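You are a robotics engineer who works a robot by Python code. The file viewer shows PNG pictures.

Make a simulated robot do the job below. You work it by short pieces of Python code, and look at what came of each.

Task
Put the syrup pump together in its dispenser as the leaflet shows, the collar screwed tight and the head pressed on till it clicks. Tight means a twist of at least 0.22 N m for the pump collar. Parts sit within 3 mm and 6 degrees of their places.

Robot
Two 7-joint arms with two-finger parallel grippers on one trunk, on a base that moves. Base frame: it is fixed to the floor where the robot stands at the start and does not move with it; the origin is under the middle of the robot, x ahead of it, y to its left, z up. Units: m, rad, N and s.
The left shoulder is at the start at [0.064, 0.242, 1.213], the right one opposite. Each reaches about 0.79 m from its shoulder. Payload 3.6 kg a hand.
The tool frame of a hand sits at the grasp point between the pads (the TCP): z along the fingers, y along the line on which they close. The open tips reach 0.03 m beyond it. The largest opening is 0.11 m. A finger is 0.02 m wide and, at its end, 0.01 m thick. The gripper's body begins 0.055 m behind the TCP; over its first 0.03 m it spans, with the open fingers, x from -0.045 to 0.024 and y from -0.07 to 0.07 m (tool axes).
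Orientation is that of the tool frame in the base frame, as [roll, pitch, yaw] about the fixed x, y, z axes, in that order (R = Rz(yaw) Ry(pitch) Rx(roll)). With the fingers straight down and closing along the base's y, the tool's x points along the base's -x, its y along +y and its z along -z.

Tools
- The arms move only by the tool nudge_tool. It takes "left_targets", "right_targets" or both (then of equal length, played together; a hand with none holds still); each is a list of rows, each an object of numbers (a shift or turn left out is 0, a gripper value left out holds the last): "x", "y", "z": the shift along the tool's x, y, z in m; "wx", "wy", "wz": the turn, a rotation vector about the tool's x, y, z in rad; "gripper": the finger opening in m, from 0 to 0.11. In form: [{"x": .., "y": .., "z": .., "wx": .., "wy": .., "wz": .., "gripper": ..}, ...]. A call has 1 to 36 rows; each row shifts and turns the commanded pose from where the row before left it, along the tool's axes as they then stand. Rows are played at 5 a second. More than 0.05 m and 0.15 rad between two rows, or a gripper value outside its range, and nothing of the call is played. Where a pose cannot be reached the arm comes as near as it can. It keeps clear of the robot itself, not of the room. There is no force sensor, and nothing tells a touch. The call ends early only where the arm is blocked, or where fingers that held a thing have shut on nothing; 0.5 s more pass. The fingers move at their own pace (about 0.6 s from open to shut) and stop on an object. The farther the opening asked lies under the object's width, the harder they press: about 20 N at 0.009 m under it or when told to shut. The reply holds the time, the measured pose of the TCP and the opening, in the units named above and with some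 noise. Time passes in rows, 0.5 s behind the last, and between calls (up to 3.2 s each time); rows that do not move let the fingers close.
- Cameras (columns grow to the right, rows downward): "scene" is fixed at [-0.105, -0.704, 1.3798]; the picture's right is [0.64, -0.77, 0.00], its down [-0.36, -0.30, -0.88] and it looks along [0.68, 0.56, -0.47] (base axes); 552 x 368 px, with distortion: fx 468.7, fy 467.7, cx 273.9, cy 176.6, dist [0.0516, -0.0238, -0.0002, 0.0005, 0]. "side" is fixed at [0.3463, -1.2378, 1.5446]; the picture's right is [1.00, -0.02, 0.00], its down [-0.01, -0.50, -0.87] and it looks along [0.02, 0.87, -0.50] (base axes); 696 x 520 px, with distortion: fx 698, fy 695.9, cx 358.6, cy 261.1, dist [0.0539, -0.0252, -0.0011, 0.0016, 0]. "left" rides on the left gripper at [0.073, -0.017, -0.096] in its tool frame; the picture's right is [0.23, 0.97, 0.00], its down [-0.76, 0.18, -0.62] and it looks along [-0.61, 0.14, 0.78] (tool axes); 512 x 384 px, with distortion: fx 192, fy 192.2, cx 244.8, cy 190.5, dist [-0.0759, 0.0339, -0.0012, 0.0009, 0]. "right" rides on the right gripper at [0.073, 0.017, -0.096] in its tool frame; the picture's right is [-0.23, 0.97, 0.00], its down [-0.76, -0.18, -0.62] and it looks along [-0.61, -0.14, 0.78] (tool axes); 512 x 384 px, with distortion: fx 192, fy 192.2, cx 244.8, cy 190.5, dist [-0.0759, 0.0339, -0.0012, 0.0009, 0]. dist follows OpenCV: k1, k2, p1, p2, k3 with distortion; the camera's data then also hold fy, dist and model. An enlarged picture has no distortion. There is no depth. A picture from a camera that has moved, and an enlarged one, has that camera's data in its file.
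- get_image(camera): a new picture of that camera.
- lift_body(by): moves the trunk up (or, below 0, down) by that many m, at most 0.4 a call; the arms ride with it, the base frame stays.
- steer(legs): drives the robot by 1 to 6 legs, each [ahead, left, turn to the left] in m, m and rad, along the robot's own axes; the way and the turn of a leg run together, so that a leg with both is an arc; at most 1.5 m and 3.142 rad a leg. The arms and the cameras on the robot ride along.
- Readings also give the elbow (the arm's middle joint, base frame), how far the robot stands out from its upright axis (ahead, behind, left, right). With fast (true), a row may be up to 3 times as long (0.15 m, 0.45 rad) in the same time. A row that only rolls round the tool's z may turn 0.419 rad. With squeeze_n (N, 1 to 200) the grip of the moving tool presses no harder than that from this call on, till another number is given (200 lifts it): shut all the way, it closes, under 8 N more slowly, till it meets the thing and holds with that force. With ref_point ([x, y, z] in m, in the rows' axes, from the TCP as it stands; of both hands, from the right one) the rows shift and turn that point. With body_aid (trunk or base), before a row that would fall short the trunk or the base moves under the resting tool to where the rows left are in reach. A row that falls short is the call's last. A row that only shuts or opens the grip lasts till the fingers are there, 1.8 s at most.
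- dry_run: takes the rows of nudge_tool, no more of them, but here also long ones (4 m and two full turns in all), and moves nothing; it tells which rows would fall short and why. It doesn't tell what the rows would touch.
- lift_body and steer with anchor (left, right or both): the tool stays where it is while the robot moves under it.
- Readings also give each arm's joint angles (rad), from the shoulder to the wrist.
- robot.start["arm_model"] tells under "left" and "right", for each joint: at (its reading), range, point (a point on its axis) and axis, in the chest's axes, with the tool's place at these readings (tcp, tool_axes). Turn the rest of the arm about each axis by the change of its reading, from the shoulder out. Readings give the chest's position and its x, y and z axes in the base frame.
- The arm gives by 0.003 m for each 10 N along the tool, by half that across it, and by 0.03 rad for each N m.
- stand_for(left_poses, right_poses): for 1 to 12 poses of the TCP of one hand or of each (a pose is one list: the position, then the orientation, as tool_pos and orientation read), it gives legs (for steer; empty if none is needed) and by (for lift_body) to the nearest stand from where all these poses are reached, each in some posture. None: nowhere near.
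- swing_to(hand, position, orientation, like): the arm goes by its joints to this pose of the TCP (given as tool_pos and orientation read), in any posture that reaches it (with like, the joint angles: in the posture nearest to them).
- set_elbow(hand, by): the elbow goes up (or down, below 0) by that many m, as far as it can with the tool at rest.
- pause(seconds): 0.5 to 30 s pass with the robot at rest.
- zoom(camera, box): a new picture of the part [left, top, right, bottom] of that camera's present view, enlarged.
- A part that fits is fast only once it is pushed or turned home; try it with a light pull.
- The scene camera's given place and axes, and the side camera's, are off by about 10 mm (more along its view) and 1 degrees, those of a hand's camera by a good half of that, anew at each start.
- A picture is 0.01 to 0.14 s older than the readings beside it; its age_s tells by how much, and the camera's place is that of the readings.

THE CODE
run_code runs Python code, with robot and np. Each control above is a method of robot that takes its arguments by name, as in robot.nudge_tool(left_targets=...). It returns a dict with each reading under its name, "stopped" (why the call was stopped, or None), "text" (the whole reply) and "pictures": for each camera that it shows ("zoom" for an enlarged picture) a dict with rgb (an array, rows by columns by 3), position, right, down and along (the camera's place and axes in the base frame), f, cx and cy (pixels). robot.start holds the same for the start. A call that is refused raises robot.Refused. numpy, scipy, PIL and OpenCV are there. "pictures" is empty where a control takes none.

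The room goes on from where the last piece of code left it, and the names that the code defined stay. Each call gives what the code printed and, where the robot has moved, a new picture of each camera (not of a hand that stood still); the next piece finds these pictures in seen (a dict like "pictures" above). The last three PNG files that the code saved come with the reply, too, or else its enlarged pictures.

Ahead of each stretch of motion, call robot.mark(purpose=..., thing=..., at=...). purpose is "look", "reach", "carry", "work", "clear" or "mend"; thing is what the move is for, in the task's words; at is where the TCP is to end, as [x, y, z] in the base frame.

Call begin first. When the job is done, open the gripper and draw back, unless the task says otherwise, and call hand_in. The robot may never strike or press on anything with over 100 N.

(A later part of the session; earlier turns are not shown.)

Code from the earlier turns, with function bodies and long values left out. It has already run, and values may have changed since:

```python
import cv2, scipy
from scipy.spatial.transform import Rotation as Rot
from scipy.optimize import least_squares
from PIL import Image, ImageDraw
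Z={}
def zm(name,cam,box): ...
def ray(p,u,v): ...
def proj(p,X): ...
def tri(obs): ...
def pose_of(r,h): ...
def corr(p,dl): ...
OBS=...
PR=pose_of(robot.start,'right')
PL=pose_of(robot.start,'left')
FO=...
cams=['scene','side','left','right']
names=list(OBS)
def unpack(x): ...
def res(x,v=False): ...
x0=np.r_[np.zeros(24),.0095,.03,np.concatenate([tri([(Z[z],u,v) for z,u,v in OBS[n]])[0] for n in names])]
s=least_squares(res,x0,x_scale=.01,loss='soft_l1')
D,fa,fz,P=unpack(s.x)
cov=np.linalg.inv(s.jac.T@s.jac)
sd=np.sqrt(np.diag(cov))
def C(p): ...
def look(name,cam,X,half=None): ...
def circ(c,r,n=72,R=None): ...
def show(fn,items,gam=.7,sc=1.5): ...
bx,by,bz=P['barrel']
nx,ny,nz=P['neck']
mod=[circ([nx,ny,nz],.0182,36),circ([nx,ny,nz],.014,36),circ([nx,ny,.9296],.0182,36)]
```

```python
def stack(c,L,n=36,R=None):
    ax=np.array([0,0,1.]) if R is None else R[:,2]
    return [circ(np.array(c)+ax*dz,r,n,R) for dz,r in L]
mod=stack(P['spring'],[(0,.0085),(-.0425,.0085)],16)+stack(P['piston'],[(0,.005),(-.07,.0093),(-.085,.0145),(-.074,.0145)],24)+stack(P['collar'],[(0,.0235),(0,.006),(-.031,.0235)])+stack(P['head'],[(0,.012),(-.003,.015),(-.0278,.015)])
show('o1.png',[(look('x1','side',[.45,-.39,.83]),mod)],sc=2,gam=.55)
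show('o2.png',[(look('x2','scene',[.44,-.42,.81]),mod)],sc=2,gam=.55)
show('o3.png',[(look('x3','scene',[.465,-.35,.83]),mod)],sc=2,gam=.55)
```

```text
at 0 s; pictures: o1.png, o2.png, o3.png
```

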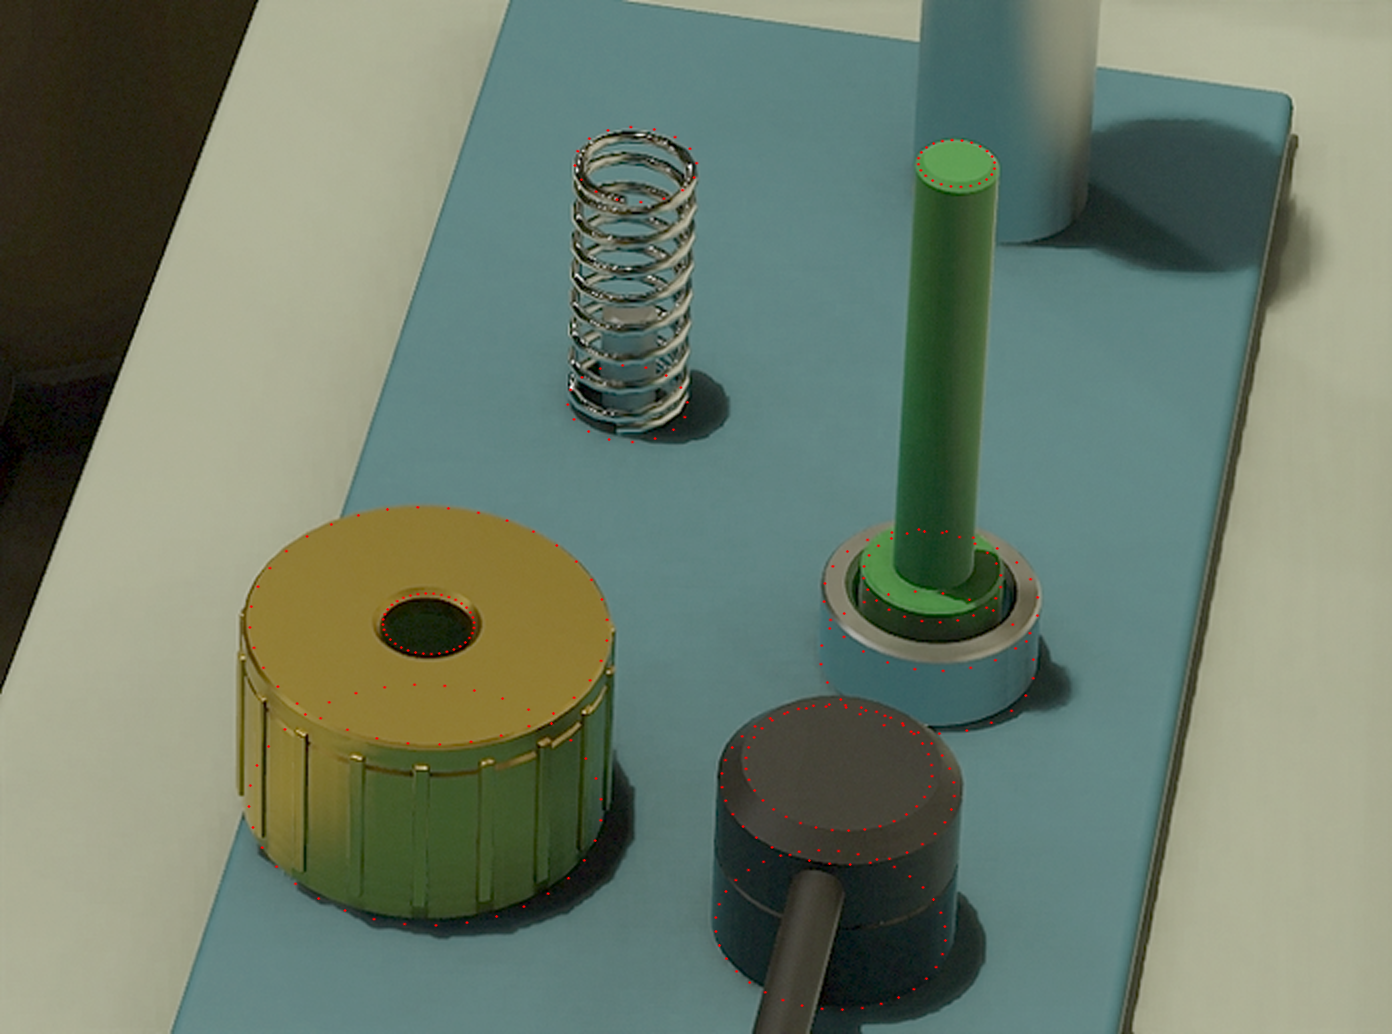

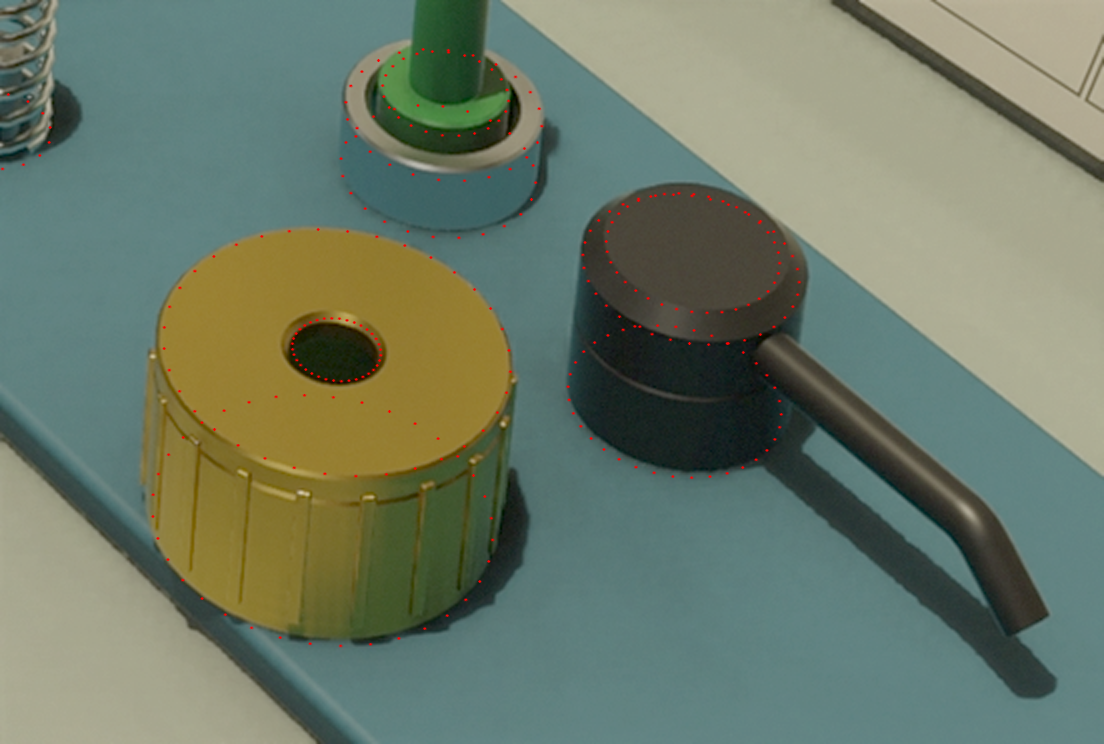

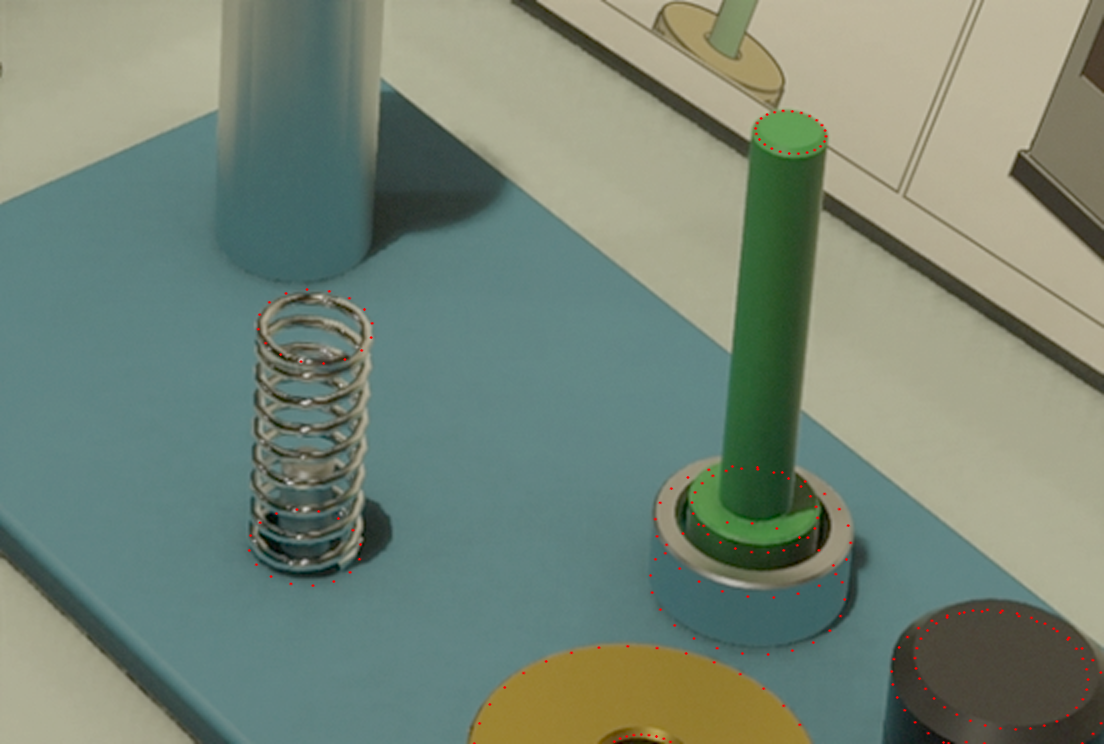

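```python
tip,e=tri([(C(Z['x2']),514,312.5),(C(Z['b']),358,474),(C(Z['m_sc']),236,189)]);print(tip,e,np.degrees(np.arctan2(*(tip-P['head'])[1::-1])))
R0=np.diag([-1.,1,-1])
def RY(psi): return Rot.from_euler('z',psi,degrees=True).as_matrix()@R0
CMD={'p':np.array(robot.start['right_tool_pos']),'R':R0.copy(),'g':.11}
def torows(poses,st=None):
    st=st or CMD;p,R=st['p'],st['R'];rows=[]
    for q,Q,g in poses:
        dp=R.T@(np.array(q)-p);w=Rot.from_matrix(R.T@Q).as_rotvec()
        row={k:float(v) for k,v in zip(['x','y','z','wx','wy','wz'],np.r_[dp,w]) if abs(v)>1e-9}
        if g is not None: row['gripper']=float(g)
        if not row: row={'z':0.0}
        rows.append(row);p,R=np.array(q),Q
    return rows
N=P['neck'].copy()
for psi in (0,60):
    W=[[bx,by,.966],[bx,by,1.145],[nx,ny,1.145],[nx,ny,.985],[nx,ny,1.02],[.4477,-.3187,.85],[nx,ny,1.03],[.484,-.3745,.88],[nx,ny,1.07],[.414,-.4,.83],[nx,ny,1.09]]
    r=robot.dry_run(right_targets=torows([(w,RY(psi),None) for w in W]));print(psi,r['text'])
```

```text
[ 0.4477 -0.4897  0.8034] [0.0003, 0.0006, 0.0004] -105.60772935941976
0 right hand would fall short: row 3, 4, 5, 6, 7, 8, 9, 10, 11 (row 3: joint 1, 2 at its end (1 is at the shoulder); short by 0.049 m and 0.0 rad; another posture of the arm reaches the last pose; with body_aid the robot looks for a place from which the rows are in reach)
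60 right hand would fall short: row 3, 4, 5, 6, 7, 8, 9, 10, 11 (row 3: joint 1, 2 at its end (1 is at the shoulder); short by 0.049 m and 0.0 rad; another posture of the arm reaches the last pose; with body_aid the robot looks for a place from which the rows are in reach)
at 0 s; pictures: scene, side
```

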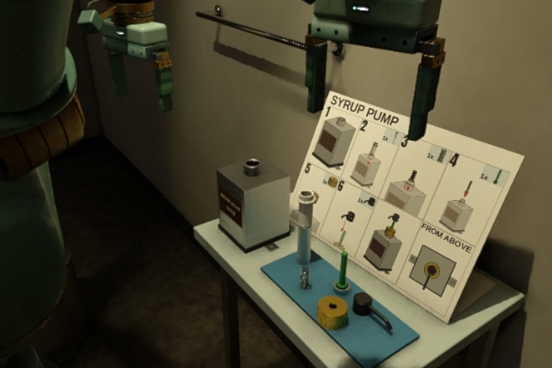

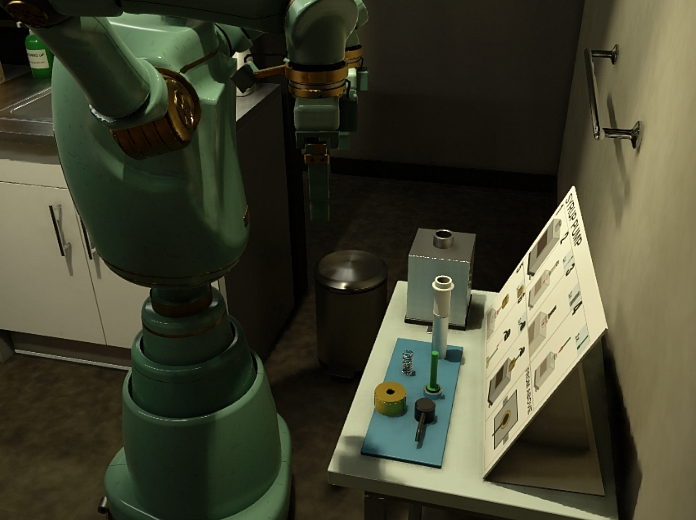

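```python
AM=robot.start['arm_model']
CH=(np.array(robot.start['chest position']),np.array(robot.start['chest axes']).T)
def fk(q,h='right',ch=None):
    ch=ch or CH;m=AM[h];R=np.eye(3);t=np.zeros(3);pts=[]
    for i in range(7):
        p=np.array(m['point'][i]);ax=np.array(m['axis'][i]);ax=ax/np.linalg.norm(ax)
        pts.append(R@p+t)
        Ri=Rot.from_rotvec(ax*(q[i]-m['at'][i])).as_matrix();t=t+R@(p-Ri@p);R=R@Ri
    tcp=R@m['tcp']+t;Rt=R@np.array(m['tool_axes']).T
    return ch[0]+ch[1]@tcp,ch[1]@Rt,ch[0]+np.array(pts)@ch[1].T
q0=np.array(robot.start['right_joint angles']);print(fk(q0))
lim=np.array(AM['right']['range'])
def ik(p,R,qs,w=1e-3):
    def f(q):
        a,b,_=fk(q);return np.r_[a-p,.3*Rot.from_matrix(b.T@R).as_rotvec(),w*(q-qs)]
    s=least_squares(f,np.clip(qs,lim[:,0]+1e-3,lim[:,1]-1e-3),bounds=(lim[:,0],lim[:,1]));return s.x,np.linalg.norm(s.fun[:6])
rng=np.random.default_rng(0);sol=[]
for i in range(80):
    q,e=ik(np.array([bx,by,1.03]),RY(60),rng.uniform(lim[:,0],lim[:,1]))
    if e<1e-3: sol.append(q)
sol.sort(key=lambda q:(q[1]>1.57,q[5]>0,q[0]))
for q in sol:print(q.round(2),fk(q)[2][3].round(2),np.minimum(q-lim[:,0],lim[:,1]-q).min().round(2))
```

```text
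(array([ 0.319 , -0.4725,  1.2177]), array([[-1.    ,  0.0009,  0.0009],
       [ 0.0009,  1.    ,  0.    ],
       [-0.0009,  0.    , -1.    ]]), array([[ 0.0644, -0.174 ,  1.2123],
       [ 0.0644, -0.2421,  1.2122],
       [ 0.0459, -0.3052,  1.2789],
       [ 0.0312, -0.4585,  1.4363],
       [ 0.126 , -0.477 ,  1.441 ],
       [ 0.3189, -0.4725,  1.4077],
       [ 0.3189, -0.4724,  1.3527]]))
[ 1.13  0.67 -0.71  1.68  2.44 -2.86  0.96] [ 0.29 -0.42  1.1 ] 0.0
[ 1.13  0.67 -0.71  1.68  2.44 -2.86  0.96] [ 0.29 -0.42  1.1 ] 0.0
[ 1.15  0.69 -0.74  1.68  2.39 -2.79  0.9 ] [ 0.29 -0.42  1.1 ] 0.08
[ 1.24  0.75 -0.88  1.68  2.28 -2.55  0.74] [ 0.29 -0.44  1.12] 0.31
[ 1.25  0.75 -0.9   1.68  2.28 -2.53  0.72] [ 0.29 -0.44  1.12] 0.33
[ 1.35  0.8  -1.06  1.68  2.23 -2.35  0.61] [ 0.29 -0.45  1.15] 0.52
[ 1.35  0.8  -1.06  1.68  2.23 -2.34  0.61] [ 0.29 -0.45  1.15] 0.52
[ 1.38  0.81 -1.1   1.68  2.22 -2.31  0.59] [ 0.29 -0.45  1.15] 0.55
[ 1.49  0.85 -1.26  1.68  2.21 -2.16  0.51] [ 0.29 -0.46  1.18] 0.66
[ 1.58  0.86 -1.38  1.68  2.2  -2.06  0.46] [ 0.29 -0.46  1.19] 0.66
[ 1.75  0.87 -1.62  1.68  2.21 -1.89  0.37] [ 0.29 -0.46  1.22] 0.65
[ 2.24  0.71 -2.34  1.68  2.35 -1.37  0.07] [ 0.29 -0.43  1.32] 0.22
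[ 1.25  0.76 -0.91  1.68 -2.86  2.52  1.86] [ 0.29 -0.44  1.12] 0.0
[ 1.25  0.76 -0.91  1.68 -2.86  2.52  1.86] [ 0.29 -0.44  1.12] 0.0
[ 1.57  0.86 -1.37  1.68 -2.35  2.08  2.2 ] [ 0.29 -0.46  1.19] 0.52
[ 1.66  0.87 -1.5   1.68 -2.24  1.98  2.26] [ 0.29 -0.46  1.21] 0.62
[ 1.77  0.87 -1.66  1.68 -2.12  1.87  2.32] [ 0.29 -0.46  1.23] 0.69
[ 2.11  0.79 -2.14  1.68 -1.75  1.53  2.42] [ 0.29 -0.45  1.29] 0.43
[ 2.36  0.6  -2.57  1.68 -1.33  1.19  2.41] [ 0.29 -0.4   1.36] 0.0
[ 2.36  0.6  -2.57  1.68 -1.33  1.19  2.41] [ 0.29 -0.4   1.36] 0.0
[ 2.36  0.6  -2.57  1.68 -1.33  1.19  2.41] [ 0.29 -0.4   1.36] 0.0
[-1.15  2.31  1.18  1.68  2.25 -1.65  0.25] [ 0.29 -0.45  1.27] 0.0
[-0.89  2.43  0.78  1.68  2.36 -1.36  0.06] [ 0.29 -0.43  1.33] 0.13
[-0.8   2.52  0.62  1.68  2.44 -1.23 -0.04] [ 0.29 -0.41  1.35] 0.04
[-0.77  2.56  0.55  1.68  2.48 -1.17 -0.09] [ 0.29 -0.4   1.36] 0.0
[-0.77  2.57  0.55  1.68  2.48 -1.17 -0.1 ] [ 0.29 -0.4   1.36] 0.0
[-1.01  2.36  0.97  1.68 -1.72  1.5   2.42] [ 0.29 -0.44  1.3 ] 0.14
[-0.98  2.38  0.93  1.68 -1.69  1.47  2.43] [ 0.29 -0.44  1.3 ] 0.17
[-0.94  2.4   0.85  1.68 -1.62  1.42  2.43] [ 0.29 -0.44  1.32] 0.16
[-0.85  2.47  0.71  1.68 -1.48  1.3   2.43] [ 0.29 -0.42  1.34] 0.1
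[-0.77  2.57  0.55  1.68 -1.3   1.17  2.4 ] [ 0.29 -0.4   1.36] 0.0
[-0.77  2.57  0.55  1.68 -1.3   1.17  2.4 ] [ 0.29 -0.4   1.36] 0.0
[-0.77  2.57  0.55  1.68 -1.3   1.17  2.4 ] [ 0.29 -0.4   1.36] 0.0
[-0.77  2.57  0.55  1.68 -1.3   1.17  2.4 ] [ 0.29 -0.4   1.36] 0.0
at 0 s; pictures: none, as the robot has not moved
```

```python
for qs in ([1.75,.87,-1.62,1.68,2.21,-1.89,.37],[1.49,.85,-1.26,1.68,2.21,-2.16,.51]):
    q1,e=ik(np.array([bx,by,1.03]),RY(60),np.array(qs));print(q1)
    for t in np.linspace(0,1,11):
        p,R,pts=fk(q0+(q1-q0)*t);print(round(t,1),p.round(3),R[:,2].round(2),'elbow',pts[3].round(2))
    q=q1
    for w in W+[[.4654,-.4263,.825]]:
        p0=fk(q)[0]
        for t in np.linspace(0,1,6)[1:]: q,e=ik(p0+(np.array(w)-p0)*t,RY(60),q)
        print(np.round(w,3),q.round(2),round(e,4))
```

```text
[ 1.7492  0.8672 -1.6227  1.6836  2.2109 -1.8911  0.3741]
0.0 [ 0.319 -0.473  1.218] [ 0.  0. -1.] elbow [ 0.03 -0.46  1.44]
0.1 [ 0.311 -0.499  1.188] [ 0.04  0.1  -0.99] elbow [ 0.02 -0.49  1.39]
0.2 [ 0.311 -0.511  1.15 ] [ 0.06  0.19 -0.98] elbow [ 0.01 -0.52  1.35]
0.3 [ 0.322 -0.508  1.111] [ 0.06  0.27 -0.96] elbow [ 0.02 -0.54  1.3 ]
0.4 [ 0.342 -0.491  1.074] [ 0.04  0.34 -0.94] elbow [ 0.04 -0.55  1.26]
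0.5 [ 0.368 -0.463  1.044] [ 0.01  0.37 -0.93] elbow [ 0.08 -0.55  1.22]
0.6 [ 0.398 -0.427  1.023] [-0.03  0.37 -0.93] elbow [ 0.12 -0.55  1.2 ]
0.7 [ 0.428 -0.387  1.012] [-0.06  0.34 -0.94] elbow [ 0.16 -0.54  1.19]
0.8 [ 0.456 -0.345  1.009] [-0.07  0.26 -0.96] elbow [ 0.21 -0.52  1.19]
0.9 [ 0.483 -0.306  1.016] [-0.06  0.15 -0.99] elbow [ 0.25 -0.49  1.2 ]
1.0 [ 0.507 -0.272  1.03 ] [-0.  0. -1.] elbow [ 0.29 -0.46  1.22]
[ 0.507 -0.272  0.966] [ 1.61  0.86 -1.63  1.67  2.04 -1.75  0.31] 0.0
[ 0.507 -0.272  1.145] [ 2.02  0.82 -1.66  1.6   2.54 -2.13  0.47] 0.0
[ 0.526 -0.124  1.145] [ 2.01  0.44 -1.66  1.43  2.53 -2.04  0.62] 0.0
[ 0.526 -0.124  0.985] [ 1.69  0.47 -1.68  1.51  2.11 -1.76  0.54] 0.0
[ 0.526 -0.124  1.02 ] [ 1.76  0.47 -1.67  1.52  2.2  -1.82  0.56] 0.0
[ 0.448 -0.319  0.85 ] [ 1.38  1.01 -1.71  1.76  1.72 -1.43  0.17] 0.0
[ 0.526 -0.124  1.03 ] [ 1.79  0.47 -1.69  1.52  2.23 -1.81  0.56] 0.0
[ 0.484 -0.374  0.88 ] [ 1.45  1.05 -1.68  1.59  1.86 -1.48 -0.05] 0.0
[ 0.526 -0.124  1.07 ] [ 1.89  0.46 -1.71  1.5   2.34 -1.86  0.57] 0.0
[ 0.414 -0.4    0.83 ] [ 1.37  1.2  -1.8   1.75  1.69 -1.27 -0.07] 0.0
[ 0.526 -0.124  1.09 ] [ 1.96  0.45 -1.75  1.49  2.4  -1.86  0.55] 0.0
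[ 0.465 -0.426  0.825] [ 1.39  1.09 -1.79  1.48  1.81 -1.26 -0.26] 0.0
[ 1.4916  0.8453 -1.2626  1.6835  2.2069 -2.1618  0.5139]
0.0 [ 0.319 -0.473  1.218] [ 0.  0. -1.] elbow [ 0.03 -0.46  1.44]
0.1 [ 0.312 -0.496  1.19 ] [ 0.02  0.08 -1.  ] elbow [ 0.02 -0.49  1.4 ]
0.2 [ 0.313 -0.508  1.156] [ 0.03  0.16 -0.99] elbow [ 0.02 -0.52  1.35]
0.3 [ 0.323 -0.508  1.119] [ 0.02  0.22 -0.98] elbow [ 0.03 -0.54  1.31]
0.4 [ 0.34  -0.496  1.084] [-0.    0.27 -0.96] elbow [ 0.05 -0.55  1.26]
0.5 [ 0.364 -0.474  1.054] [-0.03  0.29 -0.96] elbow [ 0.08 -0.55  1.22]
0.6 [ 0.392 -0.443  1.032] [-0.06  0.29 -0.95] elbow [ 0.12 -0.55  1.19]
0.7 [ 0.422 -0.405  1.018] [-0.08  0.26 -0.96] elbow [ 0.16 -0.54  1.17]
0.8 [ 0.453 -0.363  1.013] [-0.08  0.2  -0.98] elbow [ 0.21 -0.52  1.16]
0.9 [ 0.481 -0.318  1.017] [-0.06  0.11 -0.99] elbow [ 0.25 -0.49  1.16]
1.0 [ 0.507 -0.272  1.03 ] [-0.  0. -1.] elbow [ 0.29 -0.46  1.18]
[ 0.507 -0.272  0.966] [ 1.33  0.83 -1.24  1.67  2.01 -2.03  0.41] 0.0
[ 0.507 -0.272  1.145] [ 1.83  0.82 -1.37  1.6   2.56 -2.37  0.65] 0.0
[ 0.526 -0.124  1.145] [ 1.85  0.43 -1.41  1.43  2.51 -2.28  0.8 ] 0.0
[ 0.526 -0.124  0.985] [ 1.48  0.46 -1.37  1.51  2.05 -2.04  0.66] 0.0
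[ 0.526 -0.124  1.02 ] [ 1.56  0.46 -1.37  1.52  2.15 -2.1   0.7 ] 0.0
[ 0.448 -0.319  0.85 ] [ 1.06  1.   -1.29  1.76  1.69 -1.65  0.2 ] 0.0
[ 0.526 -0.124  1.03 ] [ 1.6   0.46 -1.41  1.51  2.18 -2.08  0.7 ] 0.0
[ 0.484 -0.374  0.88 ] [ 1.16  1.03 -1.27  1.59  1.81 -1.69  0.  ] 0.0
[ 0.526 -0.124  1.07 ] [ 1.72  0.46 -1.45  1.5   2.3  -2.1   0.71] 0.0
[ 0.414 -0.4    0.83 ] [ 1.06  1.21 -1.41  1.75  1.67 -1.41 -0.06] 0.0
[ 0.526 -0.124  1.09 ] [ 1.8   0.46 -1.51  1.49  2.36 -2.08  0.69] 0.0
[ 0.465 -0.426  0.825] [ 1.15  1.09 -1.44  1.48  1.75 -1.41 -0.23] 0.0
at 0 s; pictures: none, as the robot has not moved
```

```python
LOG=[]
def rep(r):
    global LAST
    LAST=r;p,R=pose_of(r,'right');LOG.append((r,dict(CMD)))
    print('t',r['time'],'stopped',r['stopped'],'| pos',p,'cmd',CMD['p'],'d mm',((p-CMD['p'])*1e3).round(1),'drot(base)',Rot.from_matrix(R@CMD['R'].T).as_rotvec().round(4),'grip',r['right_grip_width'])
    print('  q',r['right_joint angles'],'chest',r['chest position'],'left',r['left_tool_pos'],'base',r['robot x, y, heading'])
    return r
def eul(R): return [float(a) for a in Rot.from_matrix(R).as_euler('xyz')]
robot.mark(purpose='reach',thing='pump barrel',at=[float(bx),float(by),.9663])
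tp=np.array([bx,by,1.035])
r=robot.swing_to(hand='right',position=tp.tolist(),orientation=eul(RY(60)),like=[1.75,.87,-1.62,1.68,2.21,-1.89,.37])
CMD.update(p=tp,R=RY(60));rep(r);print(r['text'])
```

```text
t 3.7 stopped None | pos [ 0.507  -0.2724  1.0347] cmd [ 0.5069 -0.2716  1.035 ] d mm [ 0.1 -0.8 -0.3] drot(base) [-0.0001 -0.0041  0.0014] grip 0.1101
  q [1.756, 0.871, -1.609, 1.689, 2.225, -1.915, 0.387] chest [0.0459, -0.0, 1.2127] left [0.3474, -0.04, 1.1348] base [-0.0018, 0.0026, 0.001]
time: 3.7
left_tool_pos: [0.3474, -0.04, 1.1348]
left_orientation: [3.14, -0.001, 3.141]
left_grip_width: 0.1102
left_joint angles: [2.196, 0.115, -1.679, 1.827, -1.611, 1.691, -2.011]
left_elbow: [0.3417, 0.2487, 1.359]
right_tool_pos: [0.507, -0.2724, 1.0347]
right_orientation: [-3.138, 0.002, -2.093]
right_grip_width: 0.1101
right_joint angles: [1.756, 0.871, -1.609, 1.689, 2.225, -1.915, 0.387]
right_elbow: [0.287, -0.4616, 1.2249]
trunk travel left (down, up): [-0.328, 0.435]
robot x, y, heading: [-0.0018, 0.0026, 0.001]
stands out: [0.573, 0.27, 0.309, 0.529]
chest position: [0.0459, -0.0, 1.2127]
chest axes: [[0.9922, 0.0, -0.125], [0.0, 1.0, 0.0001], [0.125, -0.0001, 0.9922]]
at 4 s; pictures: scene, right, side
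```

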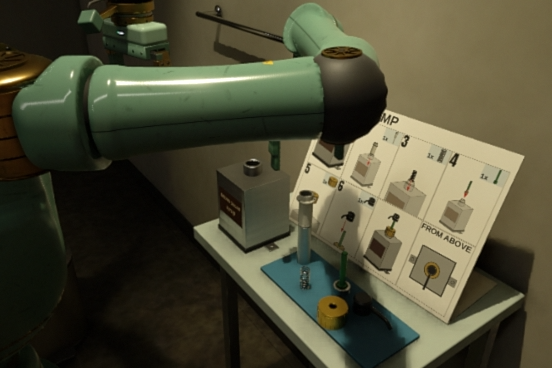

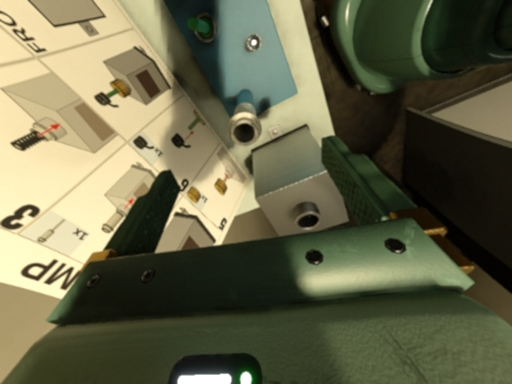

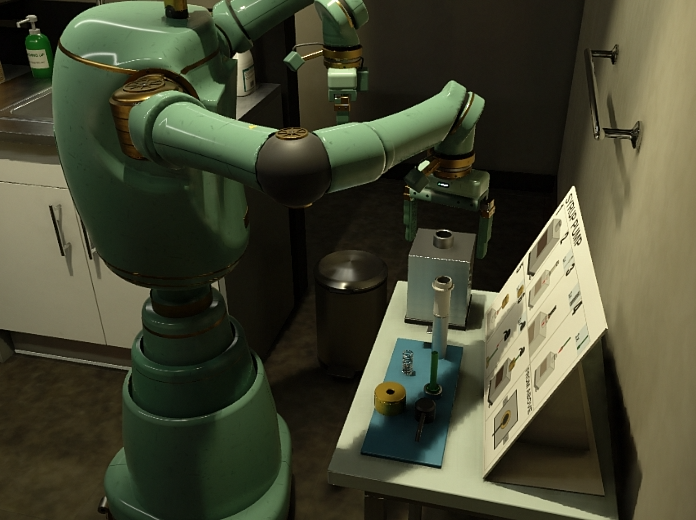

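```python
for rr,pp in((robot.start,robot.start['pictures']['right']),(LAST,seen['right'])):
    t,R=pose_of(rr,'right');print(R.T@(pp['position']-t),R.T@pp['along'],R.T@pp['right'])
def fingers(r=None,g=None):
    r=r or LAST;t,R=pose_of(r,'right');g=g or r['right_grip_width'];L=[]
    for s in(1,-1):
        L+=[[x,s*g/2,.03] for x in np.linspace(-.0095,.0095,5)]+[[x,s*g/2,z] for x in(-.0095,.0095) for z in np.linspace(0,.025,6)]
    return [t+np.array(L)@R.T]
BAR=[(0,.013),(0,.0102),(-.010,.017),(-.066,.013)];NECK=[(0,.0182),(0,.014),(-.0217,.0182)]
SPR=[(0,.008),(-.04,.008)];PIS=[(0,.005),(-.0685,.0092)]
mod=stack(P['barrel'],BAR)+stack(P['neck'],NECK)+stack(P['spring']-[0,0,.0015],SPR,16)+stack(P['piston'],PIS,16)+fingers()+[np.array([P[k] for k in ['A','B','C','D','m3']])]
R1=LAST
show('o1.png',[(look('r1b','right',P['barrel']),mod),(look('r1n','right',P['neck']+[0,-.025,-.02],4),mod)])
show('o2.png',[(look('r1s','right',[.465,-.345,.84],5),mod),(look('r1l','left',[bx,by,1.0],4),mod)])
show('o3.png',[(look('r1f','side',[bx,by,1.0]),mod)],sc=2)
```

```text
[ 0.0734  0.0155 -0.0946] [-0.6066 -0.1454  0.7816] [-0.2291  0.9735  0.0032]
[ 0.0729  0.0178 -0.097 ] [-0.6051 -0.1415  0.7834] [-0.2271  0.9739  0.0006]
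at 4 s; pictures: o1.png, o2.png, o3.png
```

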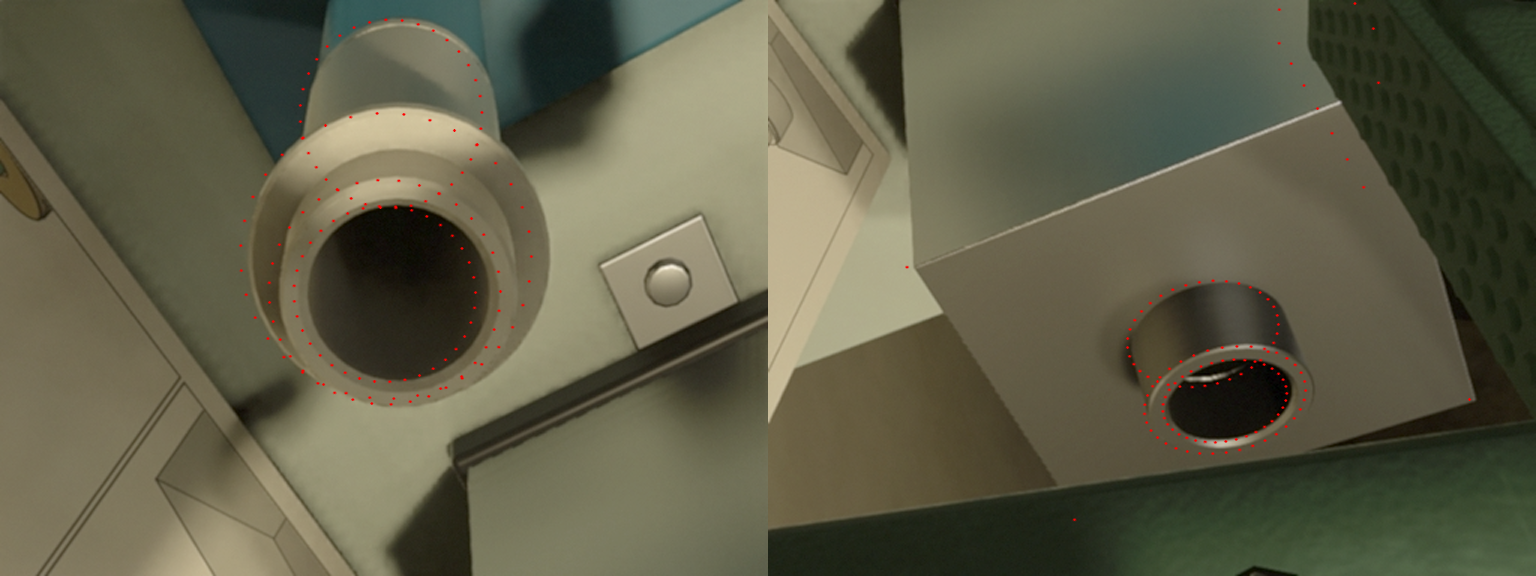

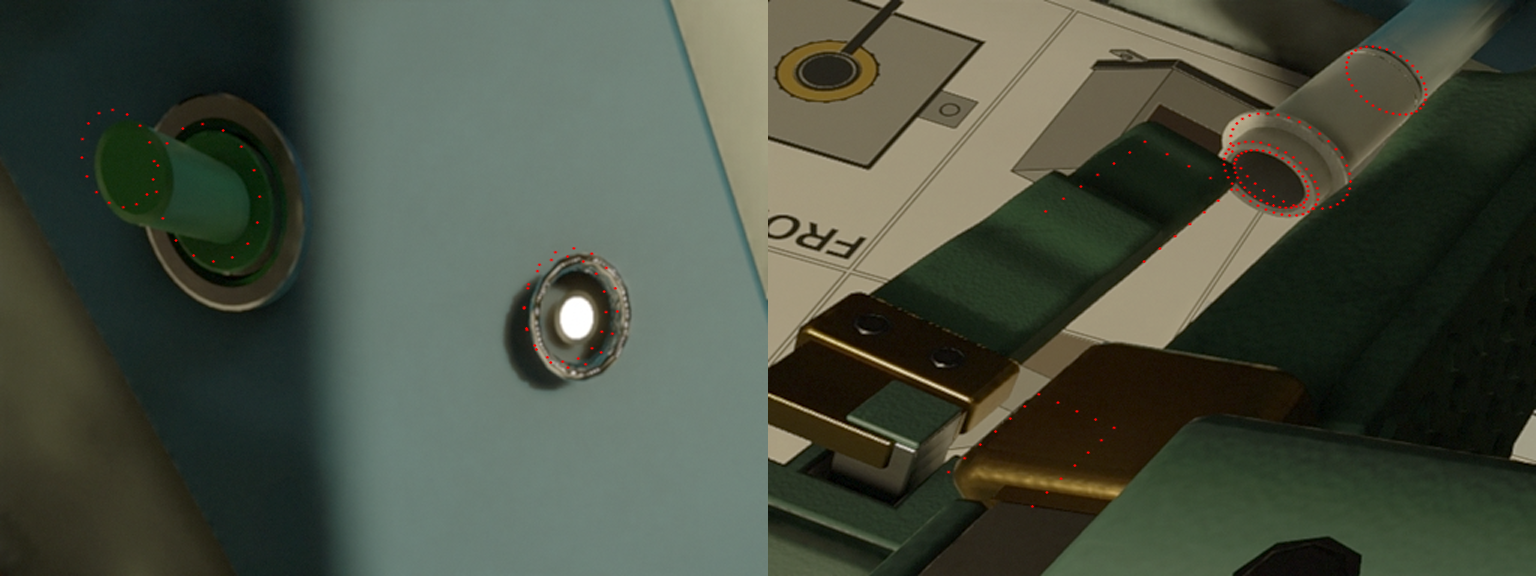

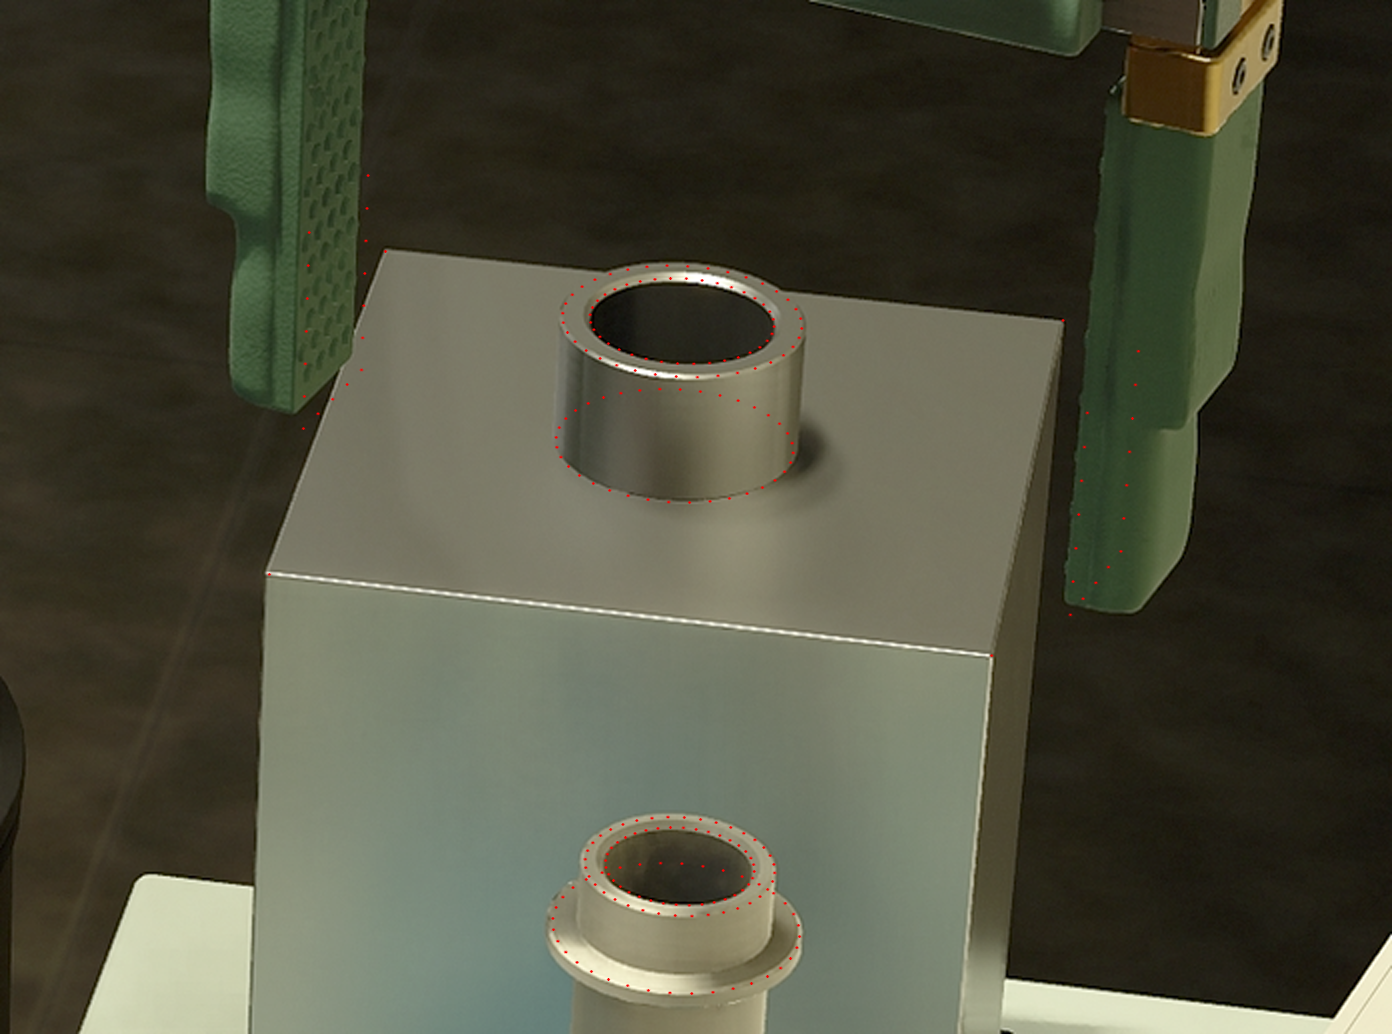

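```python
def orth(M):
    U,_,Vt=np.linalg.svd(M);return U@Vt
MOUNT={'right':(np.array([.073,.017,-.096]),orth(np.array([[-.228,.9737,0],[-.762,-.178,-.6225],[-.606,-.142,.7826]]).T)),
       'left':(np.array([.073,-.017,-.096]),orth(np.array([[.228,.9737,0],[-.762,.178,-.6225],[-.606,.142,.7826]]).T))}
POSES={'R0':PR,'L0':((PL[0]+pose_of(R1,'left')[0])/2,PL[1]),'R1':pose_of(R1,'right')}
for k,p in Z.items():
    if p['cam']=='left':p['pk']='L0'
    if p['cam']=='right':p['pk']='R1' if k.startswith('r1') else 'R0'
def camat(p,pose,dl):
    q=dict(p)
    if p['cam'] in MOUNT:
        t,R=pose;mt,mR=MOUNT[p['cam']];q['position']=t+R@mt;q['right'],q['down'],q['along']=(R@mR).T
    return corr(q,dl)
FO=[(('R0' if f[0] is PR else 'L0'),)+f[1:] for f in FO]
FO+=[('R1','r1f',1,.055,146.3,206.8),('R1','r1f',-1,.055,175.8,178.3),('R1','r1f',1,-.055,532.3,300.8)]
OBS['barrel']+=[('r1b',265.2,194.2)];OBS['C']+=[('r1b',311,316),('r1n',98.5,178)];OBS['A']+=[('r1n',472,266.5)]
OBS['neck']+=[('r1n',309,265)];OBS['piston']+=[('r1s',87,114)];OBS['spring']+=[('r1s',387,211)]
def bundle(verbose=True):
    global D,P,PP,FA
    names=list(OBS);pk=list(POSES)
    def unpack(x):
        D={c:x[6*i:6*i+6] for i,c in enumerate(cams)};P={n:x[26+3*i:29+3*i] for i,n in enumerate(names)}
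        o=26+3*len(names);dp={k:x[o+6*i:o+6*i+6] for i,k in enumerate(pk)}
        PP={k:(POSES[k][0]+dp[k][:3],Rot.from_rotvec(dp[k][3:]).as_matrix()@POSES[k][1]) for k in pk}
        return D,x[24],x[25],P,dp,PP
    def res(x,v=False):
        D,fa,fz,P,dp,PP=unpack(x);r=[];cc={}
        def cam(z):
            if z not in cc:cc[z]=camat(Z[z],PP.get(Z[z].get('pk')),D[Z[z]['cam']])
            return cc[z]
        for c in cams:
            s=1 if c in('scene','side') else .55
            r+=list(D[c][:3]/(np.array([.007,.007,.014])*s))+list(D[c][3:]/(.012*s))
        for k in pk:r+=list(dp[k][:3]/.0004)+list(dp[k][3:]/.0015)
        for n in names:
            for z,u,w in OBS[n]:
                e=proj(cam(z),P[n])[0]-[u,w];r+=list(e/1.2)
                if v and abs(e).max()>1.5:print(n,z,e.round(1))
        for k,z,s,y,u,w in FO:
            t,R=PP[k];e=proj(cam(z),t+R@[s*fa,y,fz])[0]-[u,w];r+=list(e/2)
            if v and abs(e).max()>1.5:print('F',z,e.round(1))
        r+=[(fa-.0095)/.001,(fz-.03)/.001]
        r+=[(P[k][2]-P['A'][2])/.0002 for k in 'BCD']+[(P[k][2]-P['m1'][2])/.0004 for k in('m2','m3')]+[(P['btl'][2]-P['btr'][2])/.0003]
        return np.array(r)
    x0=np.r_[np.concatenate([D[c] for c in cams]),.0095,.03,np.concatenate([P[n] for n in names]),np.zeros(6*len(pk))]
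    s=least_squares(res,x0,x_scale=.01,loss='soft_l1');res(s.x,verbose);D,fa,fz,P,dp,PP=unpack(s.x);FA=(fa,fz)
    sd=np.sqrt(np.diag(np.linalg.inv(s.jac.T@s.jac)))
    print(D,fa,fz,dp,'cost',s.cost)
    for i,n in enumerate(names):print(n,P[n],sd[26+3*i:29+3*i])
bundle()
def zm(name,cam,box):
    p=robot.zoom(camera=cam,box=[int(round(b)) for b in box])['pictures']['zoom']; p['cam']=cam
    if cam=='right':p['pose']=pose_of(LAST,'right')
    if cam=='left':p['pk']='L0'
    Z[name]=p; return p
def C(p):
    if p['cam']=='left':pose=PP['L0']
    elif p['cam']=='right':pose=PP[p['pk']] if 'pk' in p else p.get('pose') or pose_of(LAST,'right')
    else:pose=None
    return camat(p,pose,D[p['cam']])
```

```text
B n_r [ 0.1 -1.7]
C n_r [-3.  -0.4]
C r1b [ 13.9 264.4]
C r1n [-1.7 -1. ]
neck r1n [0.3 2.5]
barrel c [-3.5  1.3]
bbr c [-2.9 -1.4]
m1 m_si [-0.6 -2. ]
m1 c [1.6 0.8]
m3 d [1.7 0.6]
F f_l2 [ 1.  -2.2]
F n_l [-0.7  2.5]
F f_scene [1.9 0.1]
F f_scene [ 1.9 -0.3]
F f_scene [-3.9 -0.1]
F r1f [-3.  -1.2]
{'scene': array([ 0.0016,  0.0026,  0.0149, -0.0051, -0.0044, -0.008 ]), 'side': array([ 0.0043,  0.0014, -0.0048, -0.0033, -0.0041,  0.0052]), 'left': array([-0.004 ,  0.001 ,  0.0067, -0.008 , -0.0093, -0.0076]), 'right': array([ 0.0008, -0.0014,  0.0047, -0.0014, -0.0035, -0.0015])} 0.009448481254771083 0.02977327905580712 {'R0': array([ 0.    , -0.0001, -0.0012, -0.0008, -0.0002, -0.0002]), 'L0': array([ 0.0002, -0.0001,  0.0001, -0.0001, -0.0003, -0.0003]), 'R1': array([-0.0002,  0.0002,  0.0006,  0.0004,  0.0011,  0.0003])} cost 270.03649917950054
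A [ 0.4889 -0.0566  0.928 ] [0.0007 0.0008 0.0014]
B [ 0.4611 -0.1614  0.9281] [0.0007 0.0008 0.0014]
C [ 0.5655 -0.1902  0.928 ] [0.0008 0.0008 0.0014]
D [ 0.5941 -0.0844  0.928 ] [0.0009 0.0009 0.0014]
neck [ 0.5271 -0.1233  0.9496] [0.0007 0.0007 0.0014]
barrel [ 0.5076 -0.2722  0.9435] [0.0006 0.0005 0.0014]
collar [ 0.415  -0.4003  0.819 ] [0.0009 0.0007 0.0016]
piston [ 0.4856 -0.3738  0.8729] [0.0007 0.0006 0.0015]
head [ 0.4667 -0.426   0.8156] [0.0009 0.0008 0.0017]
spring [ 0.4492 -0.3177  0.8305] [0.0008 0.0006 0.0016]
btl [ 0.7343 -0.1622  1.0581] [0.0014 0.0015 0.0015]
btr [ 0.655  -0.5717  1.0581] [0.0013 0.0011 0.0015]
bbr [ 0.5359 -0.5481  0.785 ] [0.0012 0.0011 0.002 ]
m1 [ 0.48   -0.5262  0.7877] [0.0011 0.001  0.0017]
m2 [ 0.3656 -0.4957  0.7876] [0.001  0.001  0.0018]
m3 [ 0.4405 -0.2186  0.7877] [0.0009 0.001  0.0017]
at 4 s; pictures: none, as the robot has not moved
```

```python
OBS['C']=[o for o in OBS['C'] if o[0]!='r1b']
bundle()
mod=stack(P['barrel'],BAR)+stack(P['neck'],NECK)+stack(P['spring']-[0,0,.0015],SPR,16)+stack(P['piston'],PIS,16)+fingers()+[np.array([P[k] for k in ['A','B','C','D','m3']])]
show('o1.png',[(Z['r1b'],mod),(look('r1n2','right',P['neck']),mod)],sc=2)
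show('o2.png',[(look('r1sc','scene',[bx-.02,by+.03,.98]),mod),(look('r1l2','left',P['barrel']),mod)],sc=2)
show('o3.png',[(Z['r1f'],mod)],sc=2)
```

```text
B n_r [ 0.2 -1.7]
C n_r [-1.8 -0.6]
neck r1n [0.5 2.7]
barrel c [-3.8  1.2]
bbr c [-2.9 -1.4]
m1 m_sc [1.  1.5]
m1 m_si [-0.6 -2. ]
m1 c [1.6 0.7]
m3 d [1.7 0.7]
F f_l2 [ 1.  -2.2]
F n_l [-0.7  2.4]
F f_scene [1.7 0.1]
F f_scene [ 1.7 -0.3]
F f_scene [-4.  -0.1]
F r1f [-2.7 -0.8]
{'scene': array([ 0.002 ,  0.0028,  0.0152, -0.0048, -0.005 , -0.0082]), 'side': array([ 0.0041,  0.0016, -0.0041, -0.0032, -0.0039,  0.0049]), 'left': array([-0.004 ,  0.001 ,  0.0067, -0.008 , -0.0092, -0.0078]), 'right': array([ 0.0008, -0.0014,  0.0047, -0.0015, -0.0032, -0.0014])} 0.009442905417476758 0.029765736320446306 {'R0': array([ 0.    , -0.0001, -0.0013, -0.0008, -0.0002, -0.    ]), 'L0': array([ 0.0001, -0.    ,  0.0001, -0.0001, -0.0003, -0.0003]), 'R1': array([-0.0002,  0.0001,  0.0006,  0.0003,  0.0011,  0.    ])} cost 38.12732983716744
A [ 0.489  -0.0565  0.928 ] [0.0007 0.0008 0.0014]
B [ 0.4611 -0.1612  0.928 ] [0.0007 0.0007 0.0014]
C [ 0.5657 -0.1893  0.928 ] [0.0008 0.0007 0.0014]
D [ 0.5941 -0.0842  0.928 ] [0.0009 0.0009 0.0014]
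neck [ 0.5271 -0.1232  0.9496] [0.0007 0.0007 0.0014]
barrel [ 0.5075 -0.2723  0.9437] [0.0006 0.0005 0.0014]
collar [ 0.415  -0.4002  0.8192] [0.0008 0.0007 0.0016]
piston [ 0.4856 -0.3738  0.8731] [0.0007 0.0006 0.0015]
head [ 0.4667 -0.4258  0.8157] [0.0009 0.0008 0.0016]
spring [ 0.4492 -0.3177  0.8307] [0.0008 0.0006 0.0016]
btl [ 0.7342 -0.162   1.0581] [0.0014 0.0015 0.0015]
btr [ 0.6549 -0.5715  1.0582] [0.0013 0.001  0.0015]
bbr [ 0.5359 -0.5479  0.7852] [0.0012 0.0011 0.0019]
m1 [ 0.4801 -0.526   0.7878] [0.0011 0.001  0.0017]
m2 [ 0.3657 -0.4955  0.7878] [0.0009 0.0009 0.0017]
m3 [ 0.4405 -0.2185  0.7878] [0.0009 0.001  0.0017]
at 4 s; pictures: o3.png
```

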